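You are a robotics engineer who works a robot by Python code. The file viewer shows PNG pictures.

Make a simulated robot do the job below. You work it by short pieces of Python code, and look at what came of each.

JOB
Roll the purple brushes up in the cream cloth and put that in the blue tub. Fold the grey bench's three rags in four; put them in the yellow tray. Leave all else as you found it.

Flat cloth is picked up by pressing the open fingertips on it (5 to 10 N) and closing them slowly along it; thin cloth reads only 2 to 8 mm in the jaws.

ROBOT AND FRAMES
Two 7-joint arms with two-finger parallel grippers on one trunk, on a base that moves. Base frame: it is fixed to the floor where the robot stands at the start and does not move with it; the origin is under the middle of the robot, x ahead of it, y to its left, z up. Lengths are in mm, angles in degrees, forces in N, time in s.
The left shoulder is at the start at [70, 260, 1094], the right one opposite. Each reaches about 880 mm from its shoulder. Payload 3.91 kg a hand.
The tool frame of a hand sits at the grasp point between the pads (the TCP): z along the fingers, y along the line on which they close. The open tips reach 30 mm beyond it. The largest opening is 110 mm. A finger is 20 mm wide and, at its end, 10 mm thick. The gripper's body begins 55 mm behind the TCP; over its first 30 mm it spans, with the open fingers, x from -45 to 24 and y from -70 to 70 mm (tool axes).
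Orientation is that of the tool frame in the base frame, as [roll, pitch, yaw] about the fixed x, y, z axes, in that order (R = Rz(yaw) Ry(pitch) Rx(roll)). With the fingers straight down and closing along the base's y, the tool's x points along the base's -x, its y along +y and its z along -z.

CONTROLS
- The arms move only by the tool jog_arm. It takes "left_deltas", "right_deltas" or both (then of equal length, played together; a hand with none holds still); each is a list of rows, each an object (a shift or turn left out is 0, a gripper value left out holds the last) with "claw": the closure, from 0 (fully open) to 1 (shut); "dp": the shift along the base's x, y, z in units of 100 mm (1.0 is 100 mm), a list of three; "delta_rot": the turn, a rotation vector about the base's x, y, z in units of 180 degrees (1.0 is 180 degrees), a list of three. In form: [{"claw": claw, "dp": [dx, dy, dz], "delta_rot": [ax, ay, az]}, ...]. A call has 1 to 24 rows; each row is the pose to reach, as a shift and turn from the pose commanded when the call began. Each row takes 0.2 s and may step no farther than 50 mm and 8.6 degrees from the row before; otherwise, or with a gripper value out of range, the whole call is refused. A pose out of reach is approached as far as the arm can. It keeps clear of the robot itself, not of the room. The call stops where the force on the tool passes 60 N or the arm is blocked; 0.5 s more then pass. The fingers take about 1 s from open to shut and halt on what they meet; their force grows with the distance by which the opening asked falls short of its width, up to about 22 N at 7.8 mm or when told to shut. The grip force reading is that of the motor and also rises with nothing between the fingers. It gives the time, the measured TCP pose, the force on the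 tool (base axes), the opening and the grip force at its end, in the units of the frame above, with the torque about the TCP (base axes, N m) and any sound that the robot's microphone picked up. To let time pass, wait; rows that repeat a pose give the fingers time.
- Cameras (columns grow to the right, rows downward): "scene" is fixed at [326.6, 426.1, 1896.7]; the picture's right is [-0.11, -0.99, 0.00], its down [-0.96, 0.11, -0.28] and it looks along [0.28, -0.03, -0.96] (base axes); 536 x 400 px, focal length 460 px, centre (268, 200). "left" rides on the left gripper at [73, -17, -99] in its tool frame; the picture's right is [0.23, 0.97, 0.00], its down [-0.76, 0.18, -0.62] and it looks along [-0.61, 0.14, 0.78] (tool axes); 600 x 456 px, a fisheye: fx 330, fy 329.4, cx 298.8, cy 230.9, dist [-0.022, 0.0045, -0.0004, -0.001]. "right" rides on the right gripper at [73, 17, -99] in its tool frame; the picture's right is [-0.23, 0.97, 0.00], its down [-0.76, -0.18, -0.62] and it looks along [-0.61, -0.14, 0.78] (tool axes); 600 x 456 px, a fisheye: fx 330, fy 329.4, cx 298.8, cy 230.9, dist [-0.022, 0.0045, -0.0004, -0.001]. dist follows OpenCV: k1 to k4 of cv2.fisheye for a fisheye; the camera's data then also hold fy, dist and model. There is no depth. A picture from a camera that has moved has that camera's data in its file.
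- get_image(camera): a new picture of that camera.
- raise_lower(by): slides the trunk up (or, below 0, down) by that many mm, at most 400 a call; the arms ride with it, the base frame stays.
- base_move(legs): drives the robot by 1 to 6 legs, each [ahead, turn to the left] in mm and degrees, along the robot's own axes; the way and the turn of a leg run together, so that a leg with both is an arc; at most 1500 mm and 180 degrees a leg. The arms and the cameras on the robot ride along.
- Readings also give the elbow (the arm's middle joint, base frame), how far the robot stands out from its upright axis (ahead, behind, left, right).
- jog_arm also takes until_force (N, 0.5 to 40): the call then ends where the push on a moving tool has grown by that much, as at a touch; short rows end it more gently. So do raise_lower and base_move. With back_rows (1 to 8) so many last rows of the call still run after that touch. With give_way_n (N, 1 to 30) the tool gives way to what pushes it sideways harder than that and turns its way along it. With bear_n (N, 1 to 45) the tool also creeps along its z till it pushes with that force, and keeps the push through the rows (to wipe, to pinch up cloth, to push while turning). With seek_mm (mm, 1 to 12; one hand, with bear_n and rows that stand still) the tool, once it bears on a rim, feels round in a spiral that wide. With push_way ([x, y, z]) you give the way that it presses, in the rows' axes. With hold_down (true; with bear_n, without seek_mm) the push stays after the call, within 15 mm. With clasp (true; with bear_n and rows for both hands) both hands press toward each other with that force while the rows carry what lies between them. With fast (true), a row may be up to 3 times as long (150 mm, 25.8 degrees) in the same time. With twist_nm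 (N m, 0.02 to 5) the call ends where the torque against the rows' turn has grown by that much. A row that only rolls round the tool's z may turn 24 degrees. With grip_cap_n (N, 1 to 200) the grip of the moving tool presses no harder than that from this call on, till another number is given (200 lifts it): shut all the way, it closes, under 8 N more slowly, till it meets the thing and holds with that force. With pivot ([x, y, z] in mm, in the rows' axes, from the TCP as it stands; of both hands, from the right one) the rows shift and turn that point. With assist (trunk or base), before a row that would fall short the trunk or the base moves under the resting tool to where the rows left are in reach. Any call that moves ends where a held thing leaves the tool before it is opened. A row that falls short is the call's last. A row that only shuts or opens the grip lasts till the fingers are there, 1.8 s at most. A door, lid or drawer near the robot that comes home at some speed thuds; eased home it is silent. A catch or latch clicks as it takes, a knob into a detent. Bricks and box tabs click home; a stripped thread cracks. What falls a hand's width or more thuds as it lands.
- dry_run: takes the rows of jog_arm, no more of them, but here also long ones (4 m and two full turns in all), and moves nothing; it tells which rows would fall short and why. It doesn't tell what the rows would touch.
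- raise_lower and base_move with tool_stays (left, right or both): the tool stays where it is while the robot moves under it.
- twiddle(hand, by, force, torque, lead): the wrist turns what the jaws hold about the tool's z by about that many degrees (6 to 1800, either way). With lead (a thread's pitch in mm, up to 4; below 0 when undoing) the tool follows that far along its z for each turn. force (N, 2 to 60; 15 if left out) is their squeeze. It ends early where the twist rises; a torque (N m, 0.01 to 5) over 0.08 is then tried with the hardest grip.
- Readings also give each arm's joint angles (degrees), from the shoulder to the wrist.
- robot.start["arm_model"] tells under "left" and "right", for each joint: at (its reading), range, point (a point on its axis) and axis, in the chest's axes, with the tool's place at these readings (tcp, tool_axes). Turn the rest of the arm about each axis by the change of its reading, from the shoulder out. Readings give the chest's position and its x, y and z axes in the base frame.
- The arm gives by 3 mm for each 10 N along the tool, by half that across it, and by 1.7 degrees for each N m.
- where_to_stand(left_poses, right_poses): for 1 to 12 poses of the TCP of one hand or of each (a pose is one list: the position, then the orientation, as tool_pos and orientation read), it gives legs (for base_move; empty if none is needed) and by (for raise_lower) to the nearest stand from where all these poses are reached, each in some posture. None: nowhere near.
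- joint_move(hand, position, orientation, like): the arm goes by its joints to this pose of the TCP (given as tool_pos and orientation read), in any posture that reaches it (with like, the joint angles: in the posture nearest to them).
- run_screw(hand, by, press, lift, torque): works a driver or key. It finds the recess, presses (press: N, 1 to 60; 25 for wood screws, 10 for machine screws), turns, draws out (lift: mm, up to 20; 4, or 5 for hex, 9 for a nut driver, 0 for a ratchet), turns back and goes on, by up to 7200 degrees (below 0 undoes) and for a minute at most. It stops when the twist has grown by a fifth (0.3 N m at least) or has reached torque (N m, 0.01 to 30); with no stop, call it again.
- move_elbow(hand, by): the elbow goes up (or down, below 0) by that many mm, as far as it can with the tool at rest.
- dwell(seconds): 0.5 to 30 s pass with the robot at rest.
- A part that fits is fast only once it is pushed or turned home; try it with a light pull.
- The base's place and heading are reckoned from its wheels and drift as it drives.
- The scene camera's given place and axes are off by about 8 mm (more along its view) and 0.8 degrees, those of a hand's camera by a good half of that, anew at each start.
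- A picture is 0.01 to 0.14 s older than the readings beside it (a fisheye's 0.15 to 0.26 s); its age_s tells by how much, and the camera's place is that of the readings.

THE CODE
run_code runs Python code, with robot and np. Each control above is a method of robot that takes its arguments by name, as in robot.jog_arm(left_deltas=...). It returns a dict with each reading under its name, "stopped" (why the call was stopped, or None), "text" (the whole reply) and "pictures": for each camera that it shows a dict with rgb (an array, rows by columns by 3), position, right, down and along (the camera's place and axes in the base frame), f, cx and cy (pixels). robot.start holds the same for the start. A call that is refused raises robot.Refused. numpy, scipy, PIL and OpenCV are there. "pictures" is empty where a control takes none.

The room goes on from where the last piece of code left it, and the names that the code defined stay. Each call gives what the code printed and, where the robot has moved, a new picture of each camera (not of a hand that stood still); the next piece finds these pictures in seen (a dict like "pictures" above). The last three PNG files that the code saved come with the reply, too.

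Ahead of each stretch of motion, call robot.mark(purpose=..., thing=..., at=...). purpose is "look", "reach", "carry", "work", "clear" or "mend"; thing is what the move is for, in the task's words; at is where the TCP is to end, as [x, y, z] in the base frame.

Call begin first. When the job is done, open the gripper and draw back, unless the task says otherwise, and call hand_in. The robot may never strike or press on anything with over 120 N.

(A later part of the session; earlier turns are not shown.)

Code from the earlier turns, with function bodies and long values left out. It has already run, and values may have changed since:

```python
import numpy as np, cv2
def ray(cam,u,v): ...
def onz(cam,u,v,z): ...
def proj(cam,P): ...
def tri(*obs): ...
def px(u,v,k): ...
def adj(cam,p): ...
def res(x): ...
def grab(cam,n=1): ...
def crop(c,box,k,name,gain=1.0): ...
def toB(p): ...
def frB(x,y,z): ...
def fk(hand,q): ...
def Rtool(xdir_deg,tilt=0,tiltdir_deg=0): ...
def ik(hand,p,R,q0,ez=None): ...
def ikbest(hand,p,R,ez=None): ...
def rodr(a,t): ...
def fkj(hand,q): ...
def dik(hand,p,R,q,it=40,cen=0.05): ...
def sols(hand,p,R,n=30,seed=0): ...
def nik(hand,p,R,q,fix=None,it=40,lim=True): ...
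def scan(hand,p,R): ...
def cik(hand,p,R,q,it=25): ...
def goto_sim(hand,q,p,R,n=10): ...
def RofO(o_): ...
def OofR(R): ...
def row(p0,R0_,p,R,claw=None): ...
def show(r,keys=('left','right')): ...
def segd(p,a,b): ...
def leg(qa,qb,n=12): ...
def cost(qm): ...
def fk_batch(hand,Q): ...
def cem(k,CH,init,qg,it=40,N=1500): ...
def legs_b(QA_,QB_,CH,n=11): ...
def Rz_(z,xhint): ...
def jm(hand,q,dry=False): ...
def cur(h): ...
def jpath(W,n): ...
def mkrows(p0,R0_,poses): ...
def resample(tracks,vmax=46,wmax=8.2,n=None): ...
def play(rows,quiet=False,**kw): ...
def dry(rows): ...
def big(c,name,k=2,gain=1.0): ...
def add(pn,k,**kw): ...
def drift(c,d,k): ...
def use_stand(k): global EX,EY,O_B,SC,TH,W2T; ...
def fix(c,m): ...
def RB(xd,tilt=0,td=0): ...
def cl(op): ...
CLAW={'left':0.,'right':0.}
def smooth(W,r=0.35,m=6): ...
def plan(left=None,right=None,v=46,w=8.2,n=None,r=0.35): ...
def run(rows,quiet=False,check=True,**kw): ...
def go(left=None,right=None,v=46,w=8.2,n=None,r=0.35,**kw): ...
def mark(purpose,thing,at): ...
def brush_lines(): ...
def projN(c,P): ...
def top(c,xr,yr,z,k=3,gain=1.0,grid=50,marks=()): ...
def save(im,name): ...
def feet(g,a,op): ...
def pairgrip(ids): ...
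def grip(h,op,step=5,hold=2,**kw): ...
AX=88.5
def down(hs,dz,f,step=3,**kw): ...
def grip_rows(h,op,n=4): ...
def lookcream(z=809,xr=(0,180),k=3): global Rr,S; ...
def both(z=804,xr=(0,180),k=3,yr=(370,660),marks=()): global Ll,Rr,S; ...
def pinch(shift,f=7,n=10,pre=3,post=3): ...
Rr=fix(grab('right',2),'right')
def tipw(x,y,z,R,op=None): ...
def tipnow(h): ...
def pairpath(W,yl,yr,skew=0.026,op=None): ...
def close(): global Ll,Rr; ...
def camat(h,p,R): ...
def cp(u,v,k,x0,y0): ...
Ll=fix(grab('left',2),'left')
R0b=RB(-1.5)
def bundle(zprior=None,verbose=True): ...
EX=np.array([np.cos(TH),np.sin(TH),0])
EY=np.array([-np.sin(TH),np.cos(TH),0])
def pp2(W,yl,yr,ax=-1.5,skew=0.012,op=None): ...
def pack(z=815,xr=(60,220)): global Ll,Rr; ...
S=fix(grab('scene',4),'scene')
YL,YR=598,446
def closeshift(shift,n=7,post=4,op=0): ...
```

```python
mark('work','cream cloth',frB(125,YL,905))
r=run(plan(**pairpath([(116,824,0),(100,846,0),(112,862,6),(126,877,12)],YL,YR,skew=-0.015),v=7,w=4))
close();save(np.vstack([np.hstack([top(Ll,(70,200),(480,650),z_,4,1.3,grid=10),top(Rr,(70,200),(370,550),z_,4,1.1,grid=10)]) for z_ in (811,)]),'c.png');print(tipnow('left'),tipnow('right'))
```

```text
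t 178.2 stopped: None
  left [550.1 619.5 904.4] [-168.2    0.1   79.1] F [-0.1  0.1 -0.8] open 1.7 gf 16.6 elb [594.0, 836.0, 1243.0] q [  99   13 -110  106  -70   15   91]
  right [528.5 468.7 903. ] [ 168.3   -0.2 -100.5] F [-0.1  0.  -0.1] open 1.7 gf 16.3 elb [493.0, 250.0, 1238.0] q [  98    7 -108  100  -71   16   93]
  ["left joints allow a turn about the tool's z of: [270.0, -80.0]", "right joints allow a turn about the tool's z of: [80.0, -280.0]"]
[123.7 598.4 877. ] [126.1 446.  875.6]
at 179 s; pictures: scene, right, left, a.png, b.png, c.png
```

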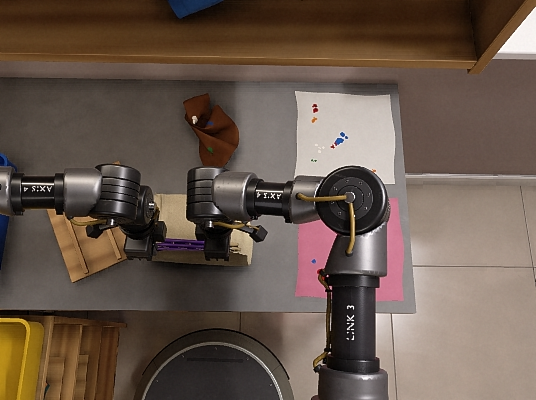

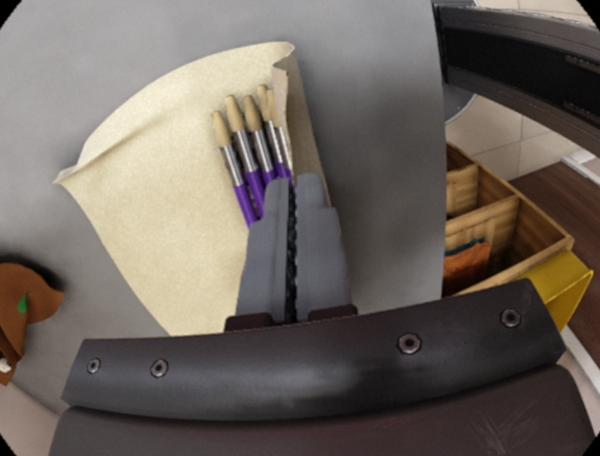

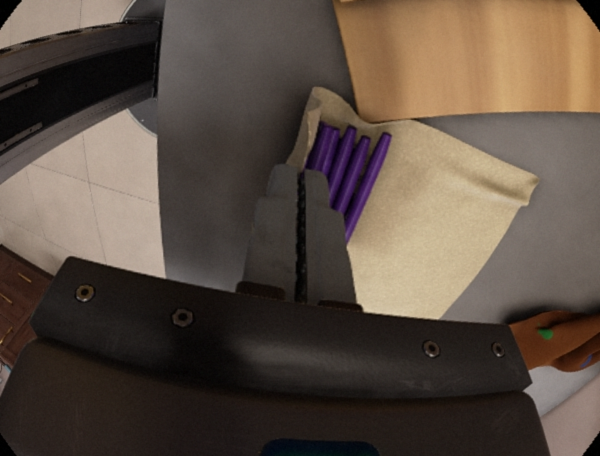

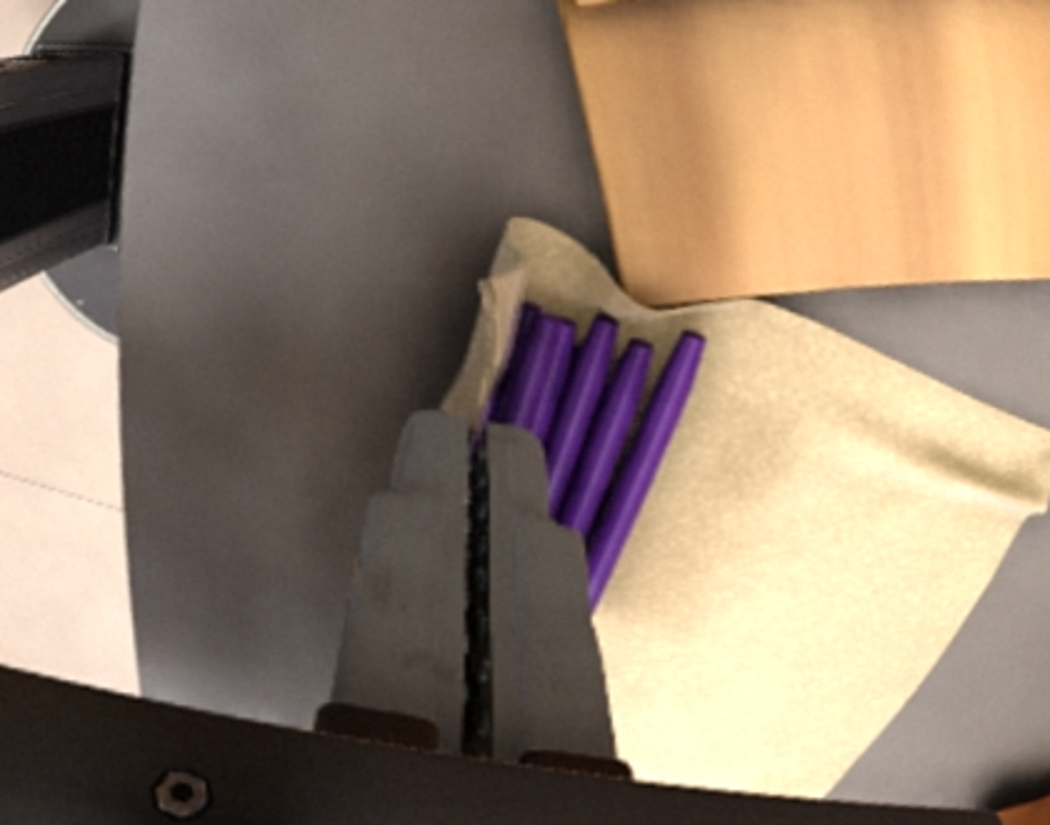

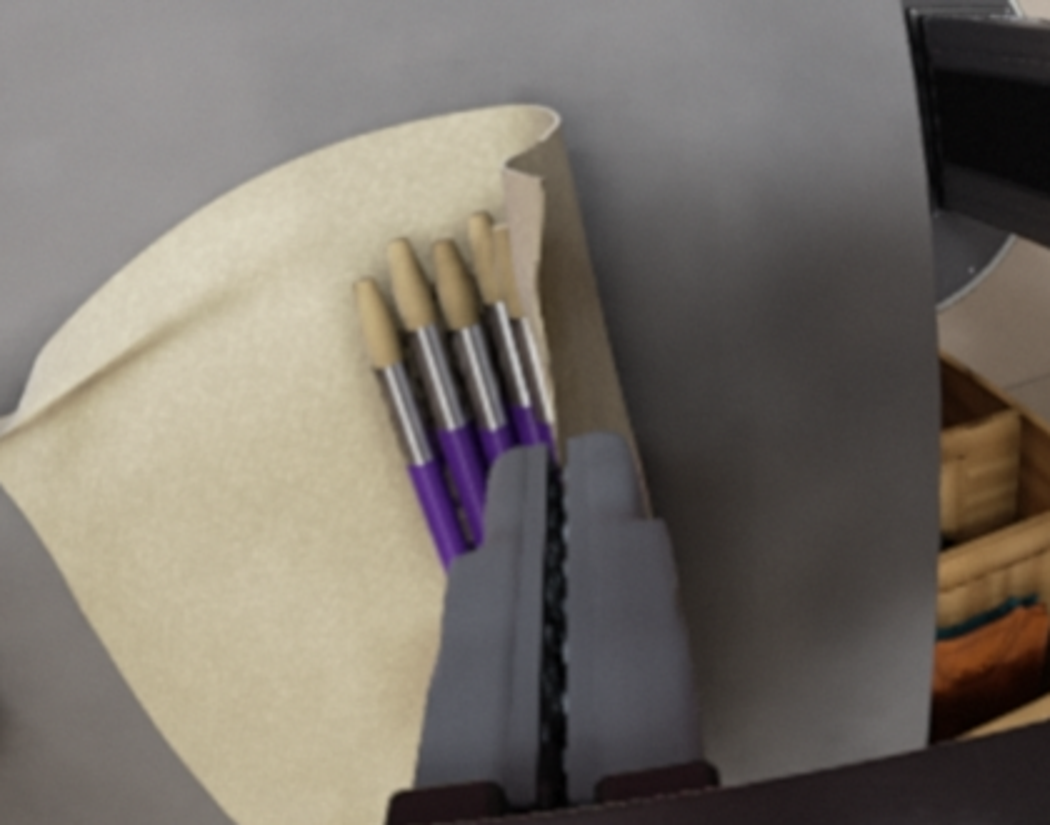

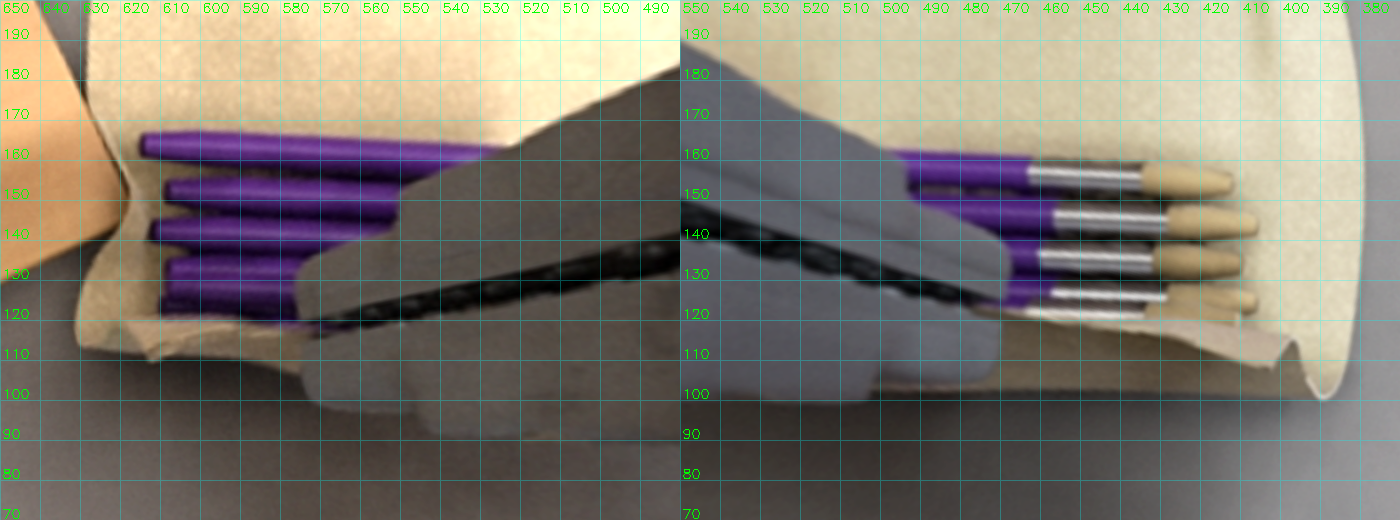

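```python
r=run(plan(**pairpath([(137,888,16)],YL,YR,skew=0.01),v=5,w=4))
close();save(np.vstack([np.hstack([top(Ll,(70,200),(480,650),z_,4,1.3,grid=10),top(Rr,(70,200),(370,550),z_,4,1.1,grid=10)]) for z_ in (811,)]),'c.png');print(tipnow('left'),tipnow('right'))
```

```text
t 180.1 stopped: None
  left [566.3 616.4 914.4] [-164.1   -0.1   79.5] F [ 0.  -0.1 -0.8] open 1.7 gf 17.0 elb [591.0, 826.0, 1255.0] q [ 101   11 -112   99  -69   24   86]
  right [541.7 466.5 915. ] [ 163.7   -0.1 -100.5] F [ 0.  -0.1  0.1] open 1.7 gf 17.1 elb [492.0, 260.0, 1255.0] q [ 101    6 -112   94  -68   26   88]
  ["left joints allow a turn about the tool's z of: [270.0, -90.0]", "right joints allow a turn about the tool's z of: [80.0, -270.0]"]
[138.2 598.  887.5] [137.3 446.  888.1]
at 180 s; pictures: scene, right, left, a.png, b.png, c.png
```

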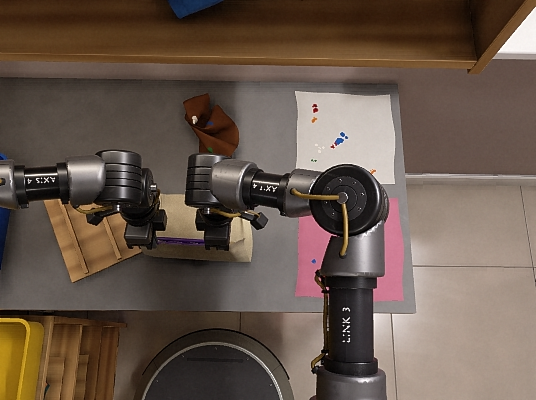

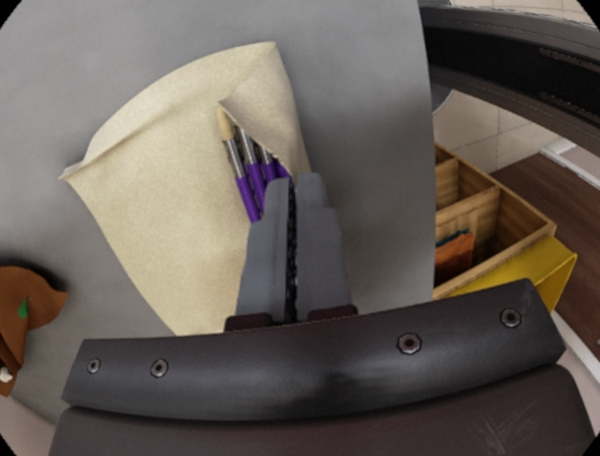

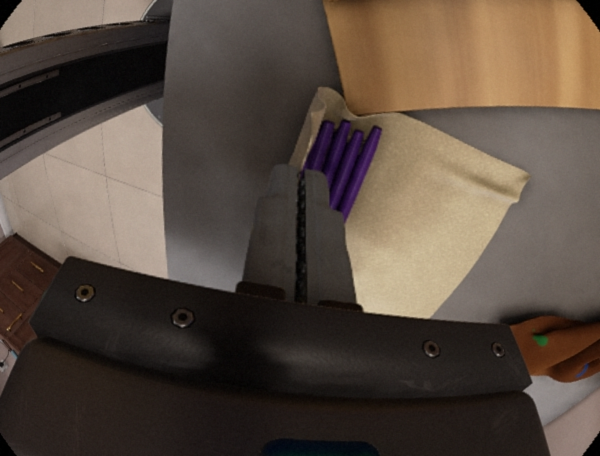

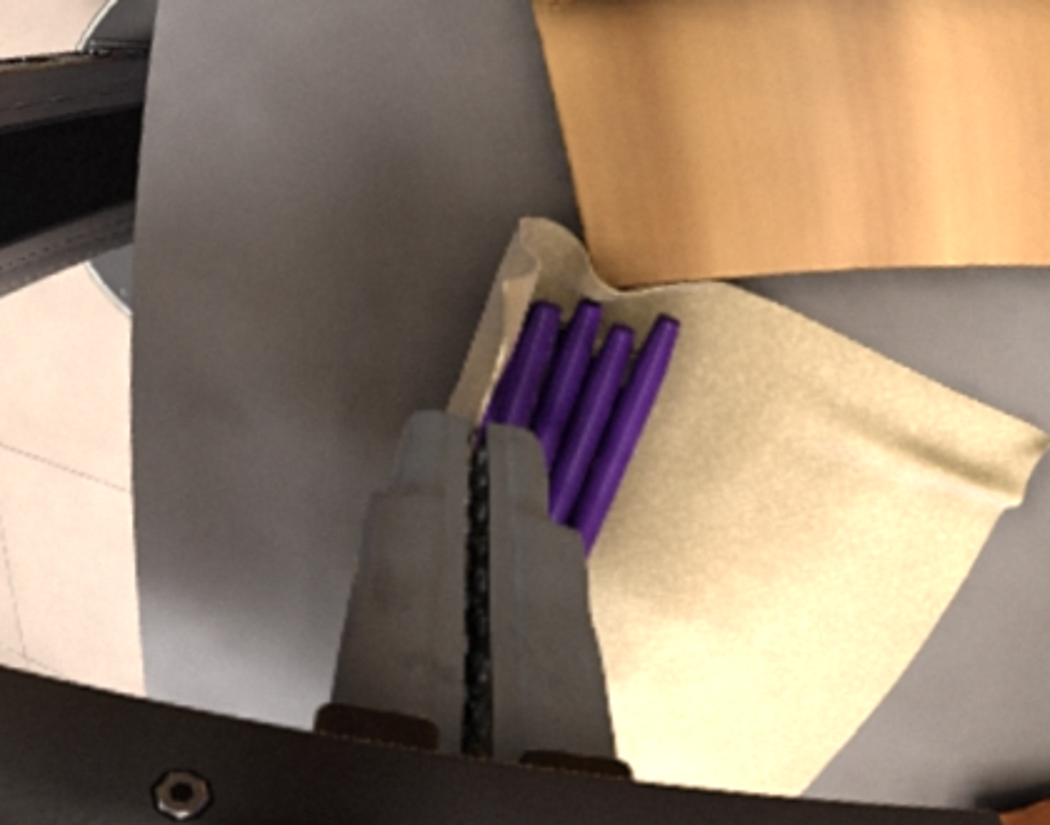

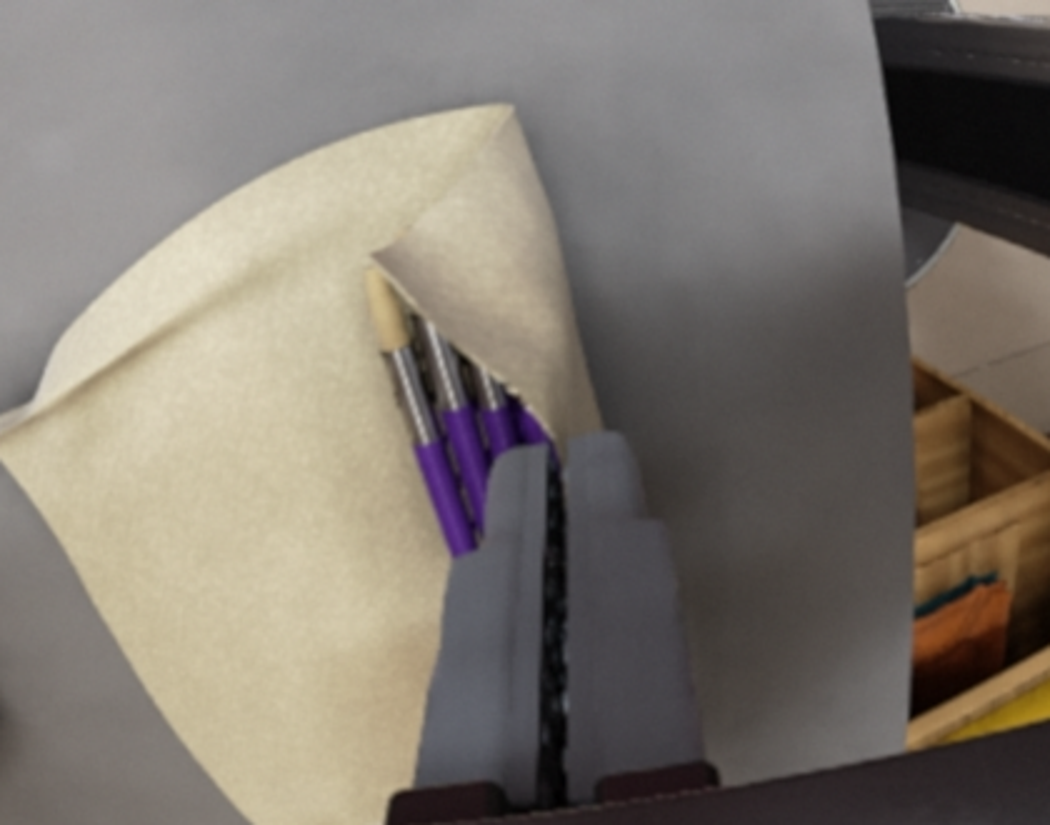

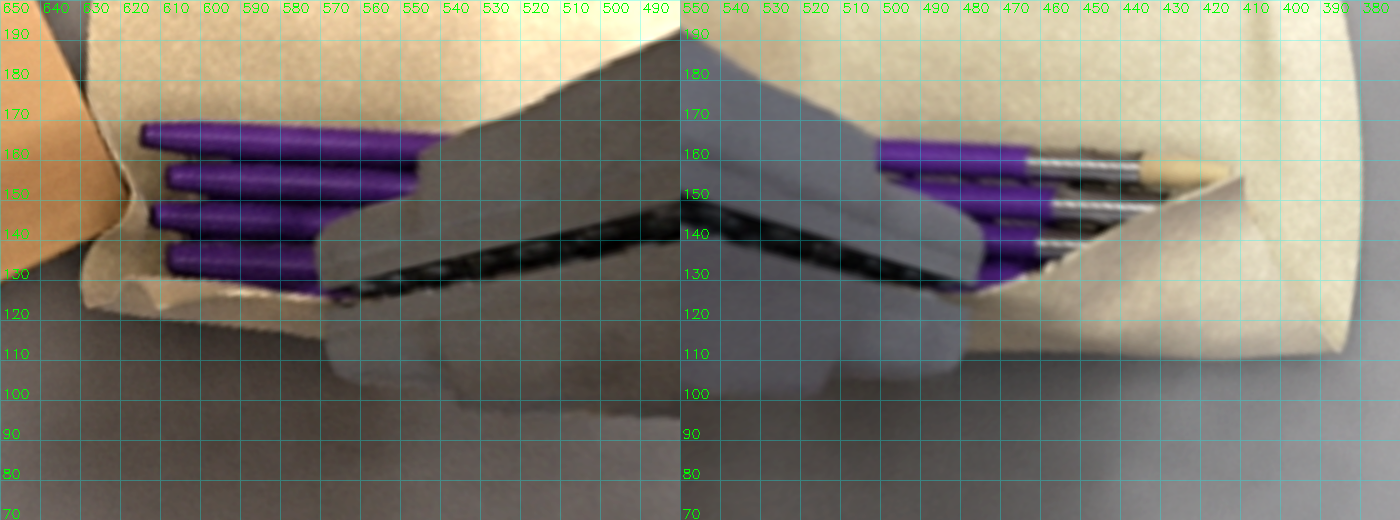

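```python
mark('work','cream cloth',frB(170,YL,834))
r=run(plan(**pairpath([(162,868,16),(178,840,12),(182,817,7),(181,806.5,4)],YL,YR,skew=0.026),v=8,w=4),quiet=True)
r=run(plan(**pairpath([(169,806,4)],YL,YR,skew=0.02),v=3,w=4))
close();save(np.vstack([np.hstack([top(Ll,(80,210),(480,650),z_,4,1.3,grid=10),top(Rr,(80,210),(370,550),z_,4,1.1,grid=10)]) for z_ in (813,)]),'c.png');print(tipnow('left'),tipnow('right'))
```

```text
t 184.8 stopped: None
  left [593.2 612.2 834.7] [-176.3   -0.3   79.5] F [ 2.4 -1.4  4.9] open 1.7 gf 16.4 elb [596.0, 817.0, 1209.0] q [  94   10 -118   98  -63    5   86]
  right [566.2 462.3 834.4] [ 176.1   -0.2 -100.8] F [1.7 0.2 3. ] open 1.7 gf 16.4 elb [499.0, 266.0, 1206.0] q [  94    4 -117   93  -63    6   89]
  ["left joints allow a turn about the tool's z of: [270.0, -90.0]", "right joints allow a turn about the tool's z of: [90.0, -270.0]"]
[171.3 598.  806.8] [168.1 445.5 806.5]
at 185 s; pictures: scene, right, left, a.png, b.png, c.png
```

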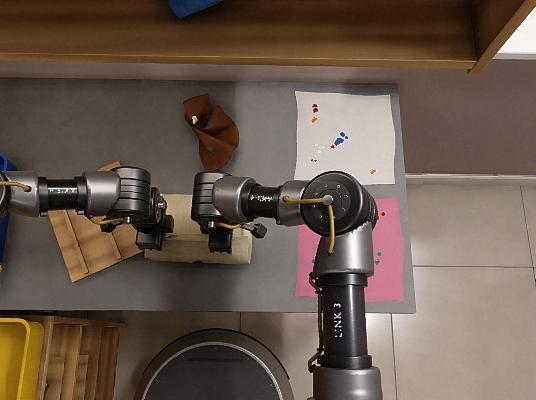

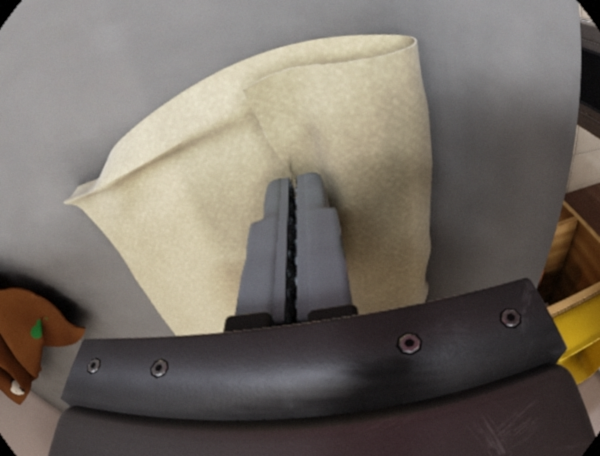

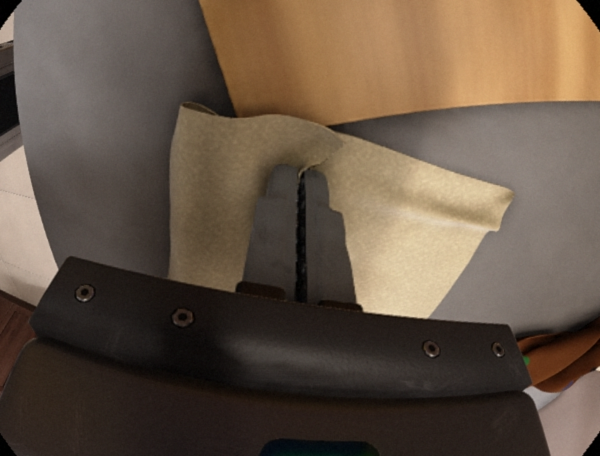

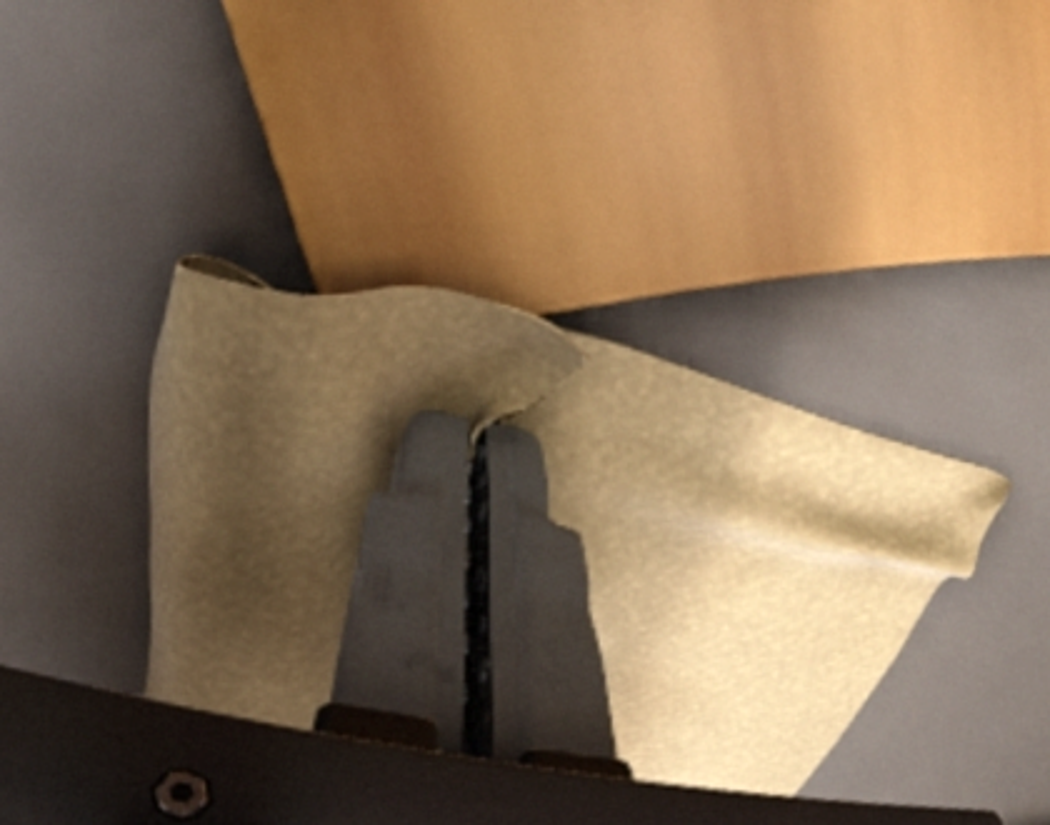

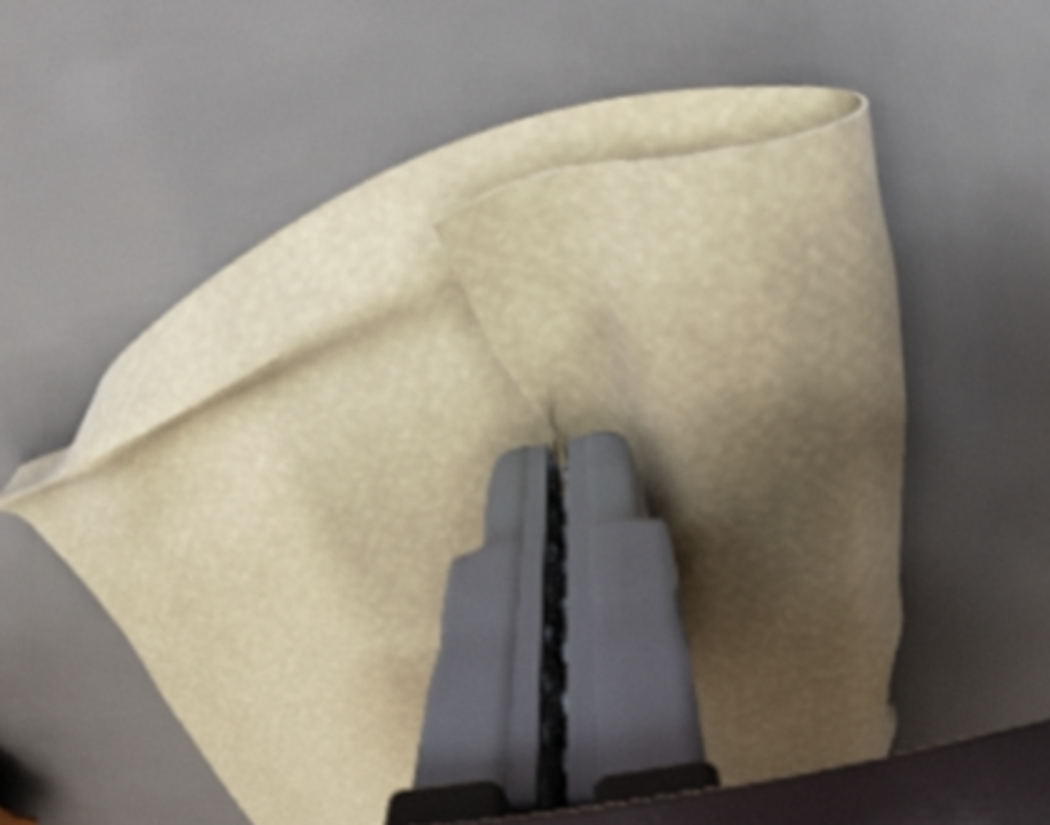

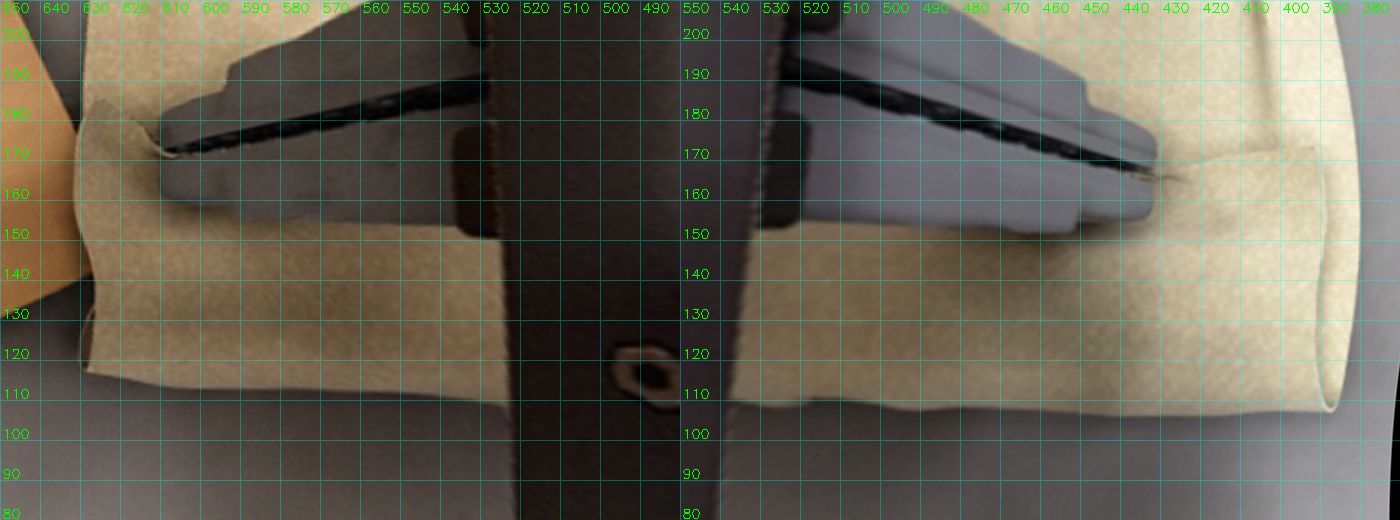

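```python
mark('clear','cream cloth',frB(180,YL,865))
r=run(plan(**pairpath([(172,807,4,0),(177,807.5,4,10),(179,815,4,12),(184,830,3,14)],YL,YR,skew=0.02),v=2.5,w=4,r=0),quiet=True)
CLp=(270,606);CRp=(268,408)
mark('reach','cream cloth',frB(*CLp,831))
r=go(left=[tipw(215,604,845,RB(72),28),tipw(268,608,845,RB(5),36),tipw(*CLp,826,R0b,36)],right=[tipw(212,436,845,RB(-78),28),tipw(265,410,845,RB(-8),36),tipw(*CRp,826,R0b,36)],v=20,w=8)
both(z=805,xr=(180,320),k=3.5,marks=feet(CLp,-1.5,36)+feet(CRp,-1.5,36));save(top(S,(80,300),(360,660),812,3.5,1.3,grid=20),'b.png')
```

```text
t 191.1 stopped: None
  left [690.4 604.9 854.2] [-180.     0.2  -10.8] F [ 0.1  0.1 -0.6] open 35.8 gf 0.1 elb [590.0, 789.0, 1236.0] q [ 100    5 -127   79  -56   16  -15]
  right [657.9 409.7 854.1] [179.8   0.1 -10.5] F [0.1 0.2 0.1] open 35.5 gf 0.1 elb [498.0, 274.0, 1237.0] q [ 100    3 -128   77  -55   17  -13]
  ["left joints allow a turn about the tool's z of: [170.0, -200.0]", "right joints allow a turn about the tool's z of: [200.0, -170.0]"]
at 191 s; pictures: scene, right, left, a.png, b.png
```

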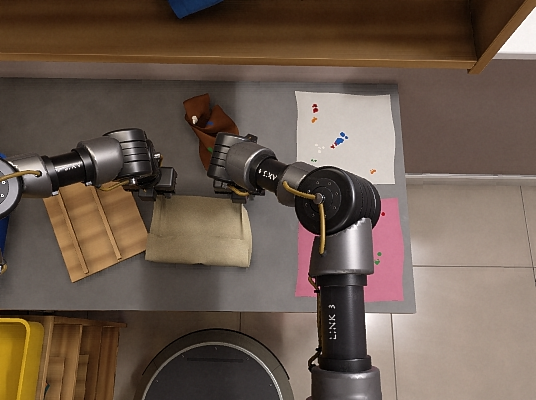

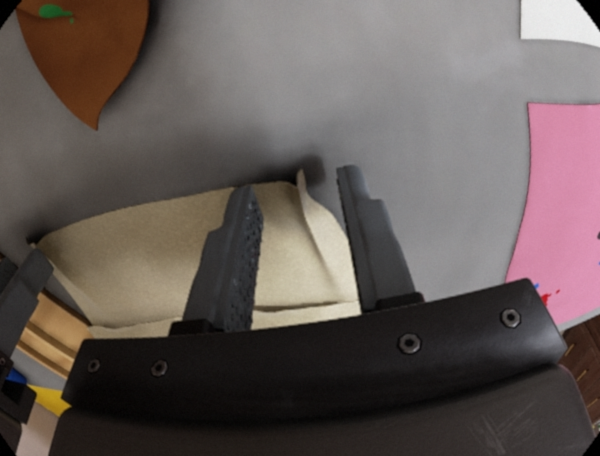

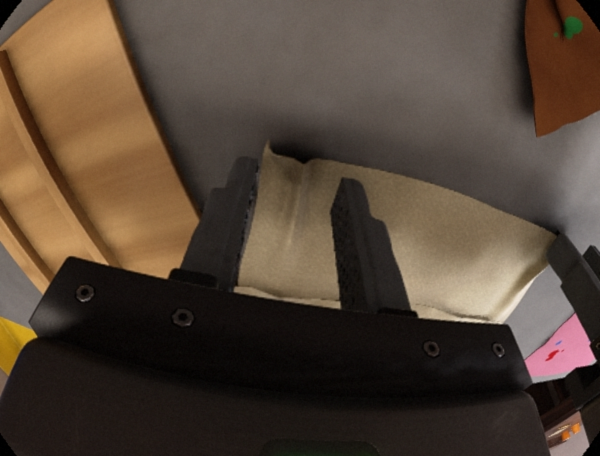

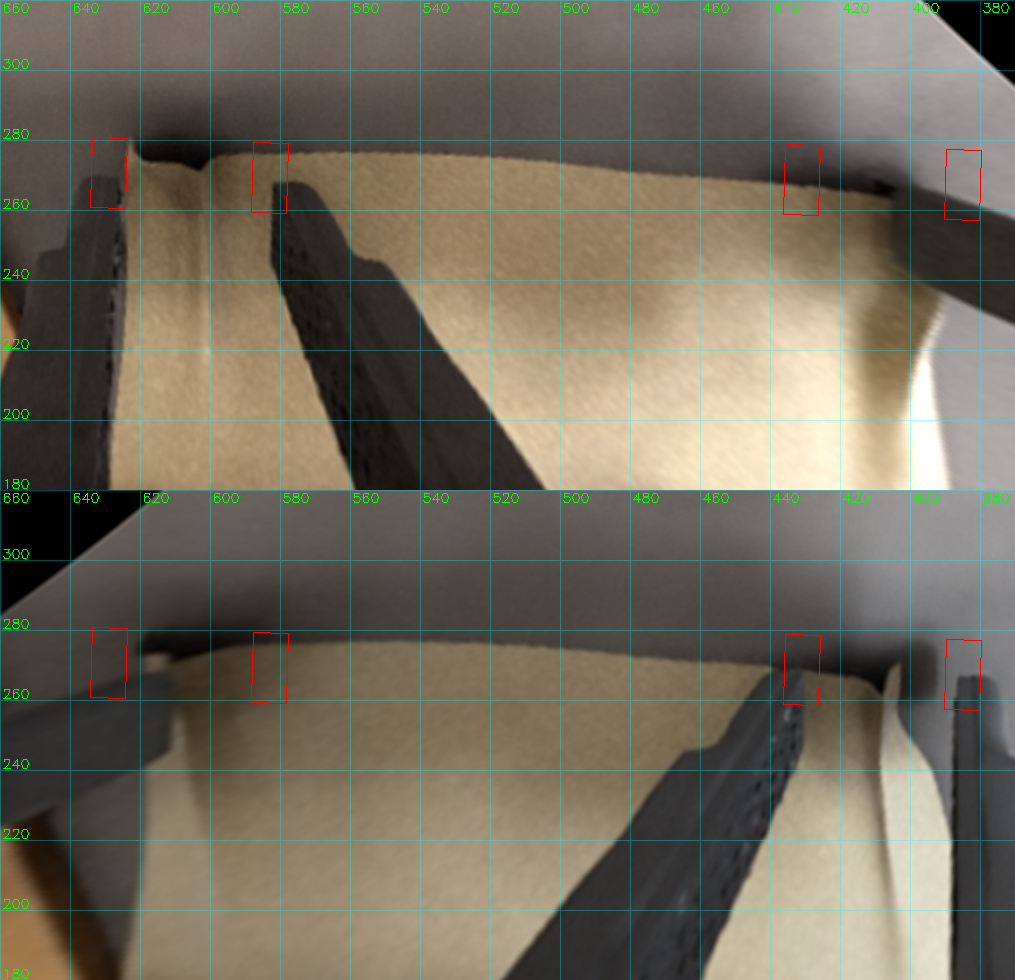

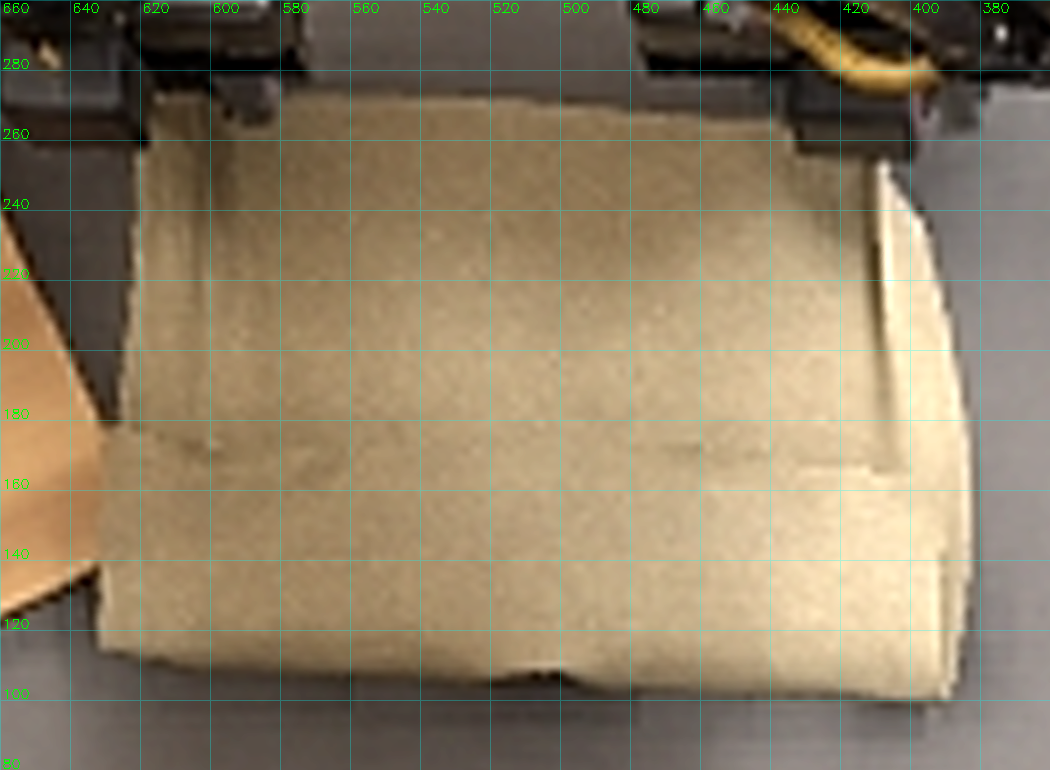

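```python
S=fix(grab('scene',8),'scene');crop(S,(135,225,265,280),10,'a.png',1.6)
print(S['rgb'][260:269,196:206].reshape(9,-1))
```

```text
[[133 113  85 137 118  90 131 112  84 141 122  94 142 123  95 145 126  98
  146 128  99 146 127  99 143 124  96 139 121  93]
 [132 112  84 134 115  88 132 113  86 140 122  94 138 119  92 144 126  99
  141 122  95 142 124  97 141 123  96 140 121  94]
 [128 111  88 135 118  96 136 119  97 142 126 104 139 123 102 141 124 102
  138 122  99 134 117  93 132 115  90 124 107  82]
 [ 66  54  38  56  44  29  32  21   7  60  48  35  31  19   6  42  31  18
   84  72  56 100  87  70 108  94  74 110  96  74]
 [ 32  24  16  32  24  17  30  22  16  29  21  15  28  21  15  26  18  13
   25  17  10  44  35  25  69  59  45  78  67  51]
 [ 42  36  32  42  37  32  42  37  33  42  36  33  45  39  36  46  40  36
   44  38  34  40  33  28  40  34  25  46  37  28]
 [ 45  39  36  43  38  35  44  39  35  43  38  34  45  40  36  45  40  36
   46  41  38  45  40  36  47  41  36  47  41  36]
 [ 52  46  43  52  46  43  52  47  43  53  47  44  53  47  44  54  49  45
   55  49  45  54  49  45  56  50  46  57  51  47]
 [ 52  45  42  48  42  39  48  42  39  49  43  39  50  44  41  50  44  41
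   50  45  41  50  44  41  56  50  46  55  48  44]]
at 191 s; pictures: a.png
```

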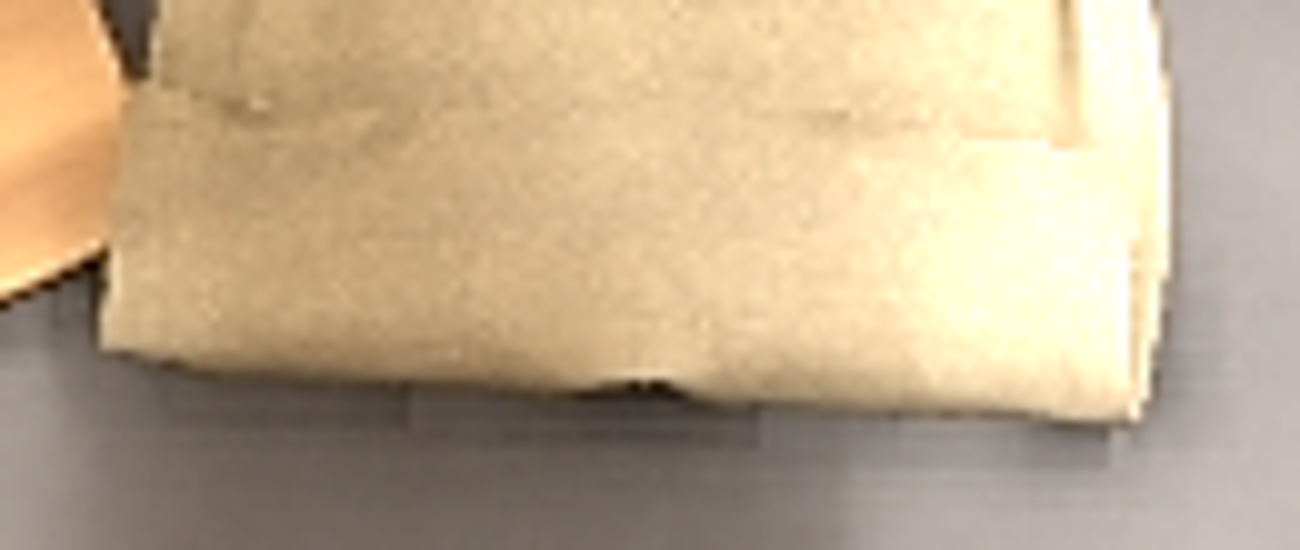

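```python
CLp=(268,608);CRp=(260,405)
r=go(left=[tipw(*CLp,818,R0b,36),tipw(*CLp,808,R0b,36)],right=[tipw(*CRp,820,R0b,28),tipw(*CRp,808,R0b,28)],v=8,quiet=True)
r=down(['left','right'],10,2.5,3)
mark('work','cream cloth',frB(268,600,831))
r=pinch({'left':-EY*9,'right':EY*6},f=5,n=9,post=4)
close();print(tipnow('left'),tipnow('right'))
```

```text
t 193.6 stopped: stopped in row 4 (right hand): the force on the tool changed by as much as was asked; the commanded pose now lies on the row's line, as far along as the tool got
  left [688.5 607.4 831.5] [180.   -0.3 -10.3] F [ 0.   0.2 -0.4] open 35.8 gf 0.0 elb [592.0, 790.1, 1220.0] q [  97    5 -128   78  -55   13  -15]
  right [648.3 408.  831.4] [179.9   0.1 -10.4] F [-0.3  0.   0.7] open 28.6 gf 0.2 elb [498.0, 267.0, 1217.0] q [  96    4 -127   78  -56   14  -14]
  ["left joints allow a turn about the tool's z of: [170.0, -200.0]", "right joints allow a turn about the tool's z of: [200.0, -170.0]", "stopped in row 4 (right hand): the force on the tool changed by as much as was asked; the commanded pose now lies on the row's line, as far along as the tool got"]
t 197.1 stopped: None
  left [687.1 599.  830.9] [-179.7   -0.2  -10.3] F [-0.4  2.2  6.4] open 2.9 gf 4.6 elb [591.0, 780.0, 1217.0] q [  96    4 -128   77  -55   14  -15]
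  right [648.7 413.8 833.9] [180.   -0.4 -10.4] F [-0.5 -1.7  4.7] open 2.2 gf 22.1 elb [499.0, 269.0, 1218.0] q [  96    3 -126   78  -56   13  -13]
  ["left joints allow a turn about the tool's z of: [170.0, -200.0]", "right joints allow a turn about the tool's z of: [200.0, -170.0]"]
[268.  599.7 802.9] [259.3 410.6 805.9]
at 197 s; pictures: scene, right, left, a.png, b.png
```

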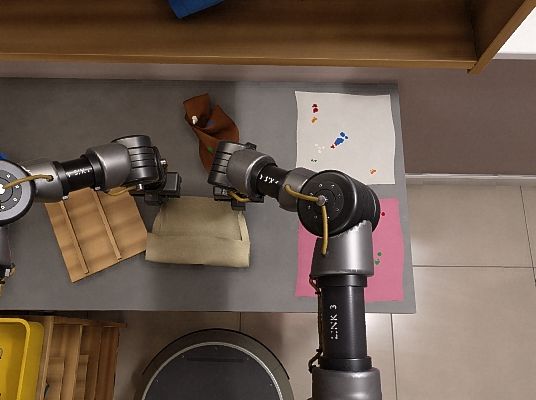

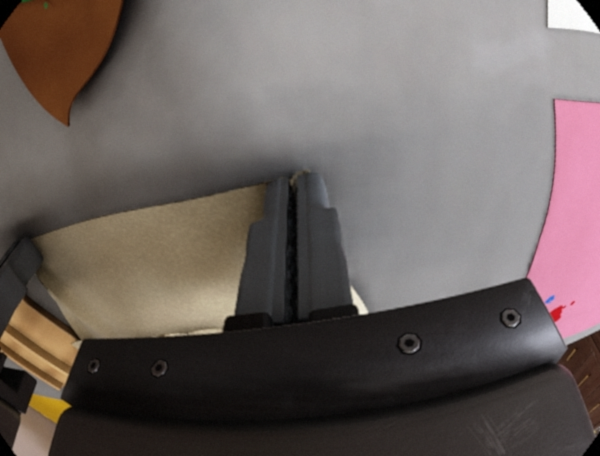

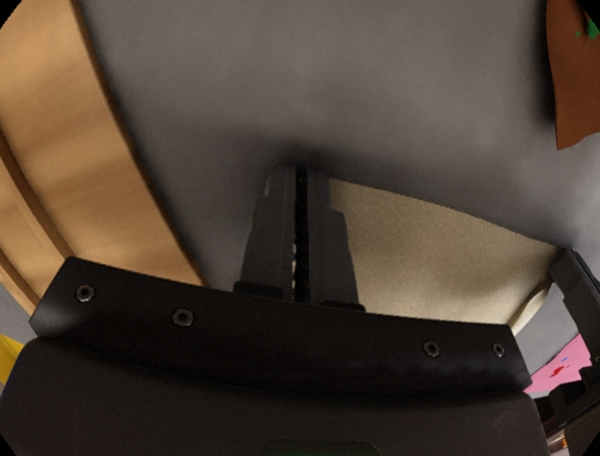

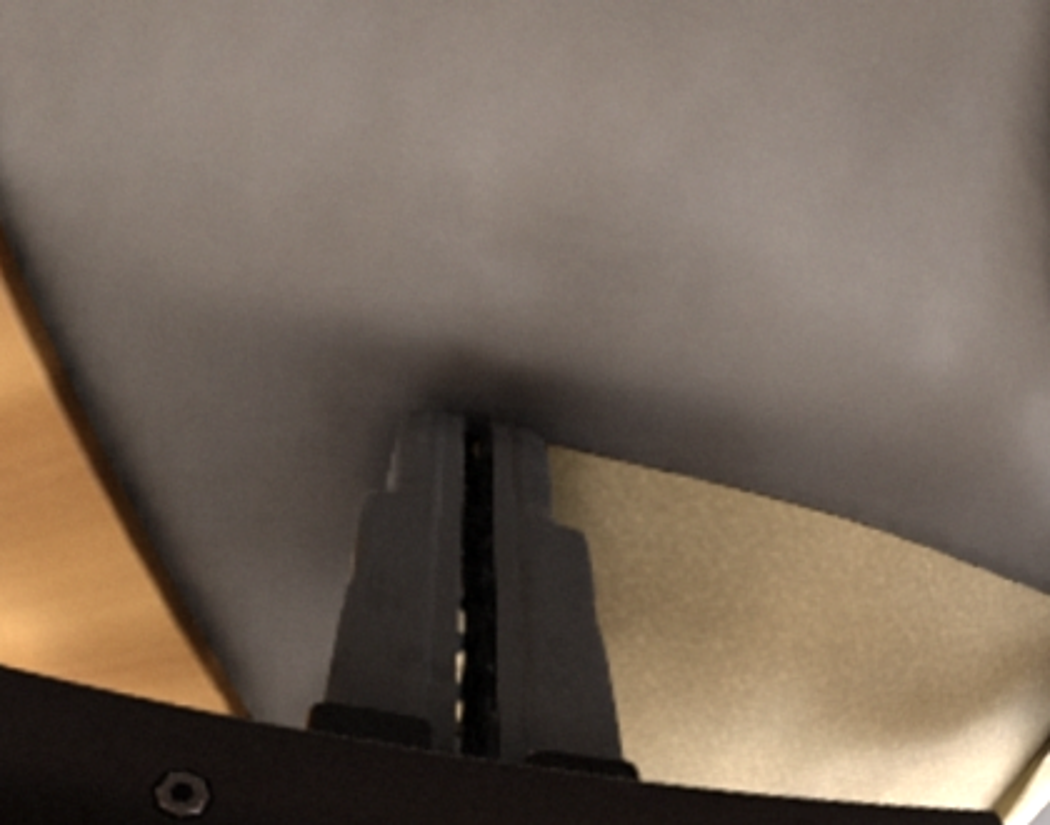

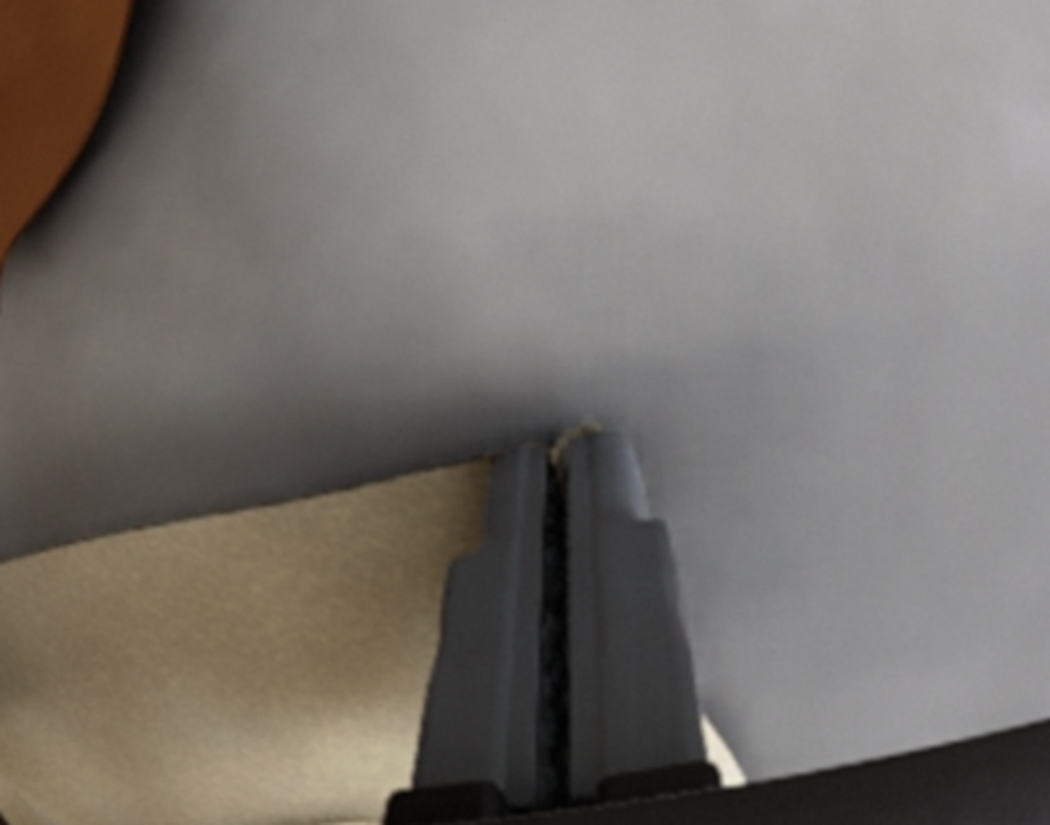

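```python
YL,YR=600,410
W=[(261,813,0),(251,846,3),(218,883,8),(168,901,14),(120,891,18),(88,858,20),(75,828,20),(73,810,20)]
rows=plan(**pp2(W,YL,YR,skew=0.04),v=10,w=4);print(dry(rows),len(rows['left']))
mark('work','cream cloth',frB(67,YL,836))
r=run(rows);pack(xr=(40,200));S=fix(grab('scene',4),'scene');save(top(S,(20,220),(360,660),815,3.5,1.3,grid=20),'b.png')
```

```text
every row is in reach 30
t 204.2 stopped: None
  left [489.  630.7 835.8] [-179.9  -19.9  -10.6] F [-0.2 -0.5 -0.2] open 2.9 gf 5.1 elb [576.0, 725.0, 1226.0] q [  98   -5 -129  132  -68  -34   44]
  right [451.  445.1 836.3] [-179.8  -19.9  -10.7] F [0.2 1.  0.7] open 2.2 gf 22.2 elb [504.0, 329.0, 1224.0] q [  98   -6 -129  133  -69  -34   47]
  ["left joints allow a turn about the tool's z of: [210.0, -120.0]", "right joints allow a turn about the tool's z of: [120.0, -210.0]"]
[ 76.9 599.5 809.5] [ 68.5 410.3 810. ]
at 205 s; pictures: scene, right, left, c.png, b.png
```

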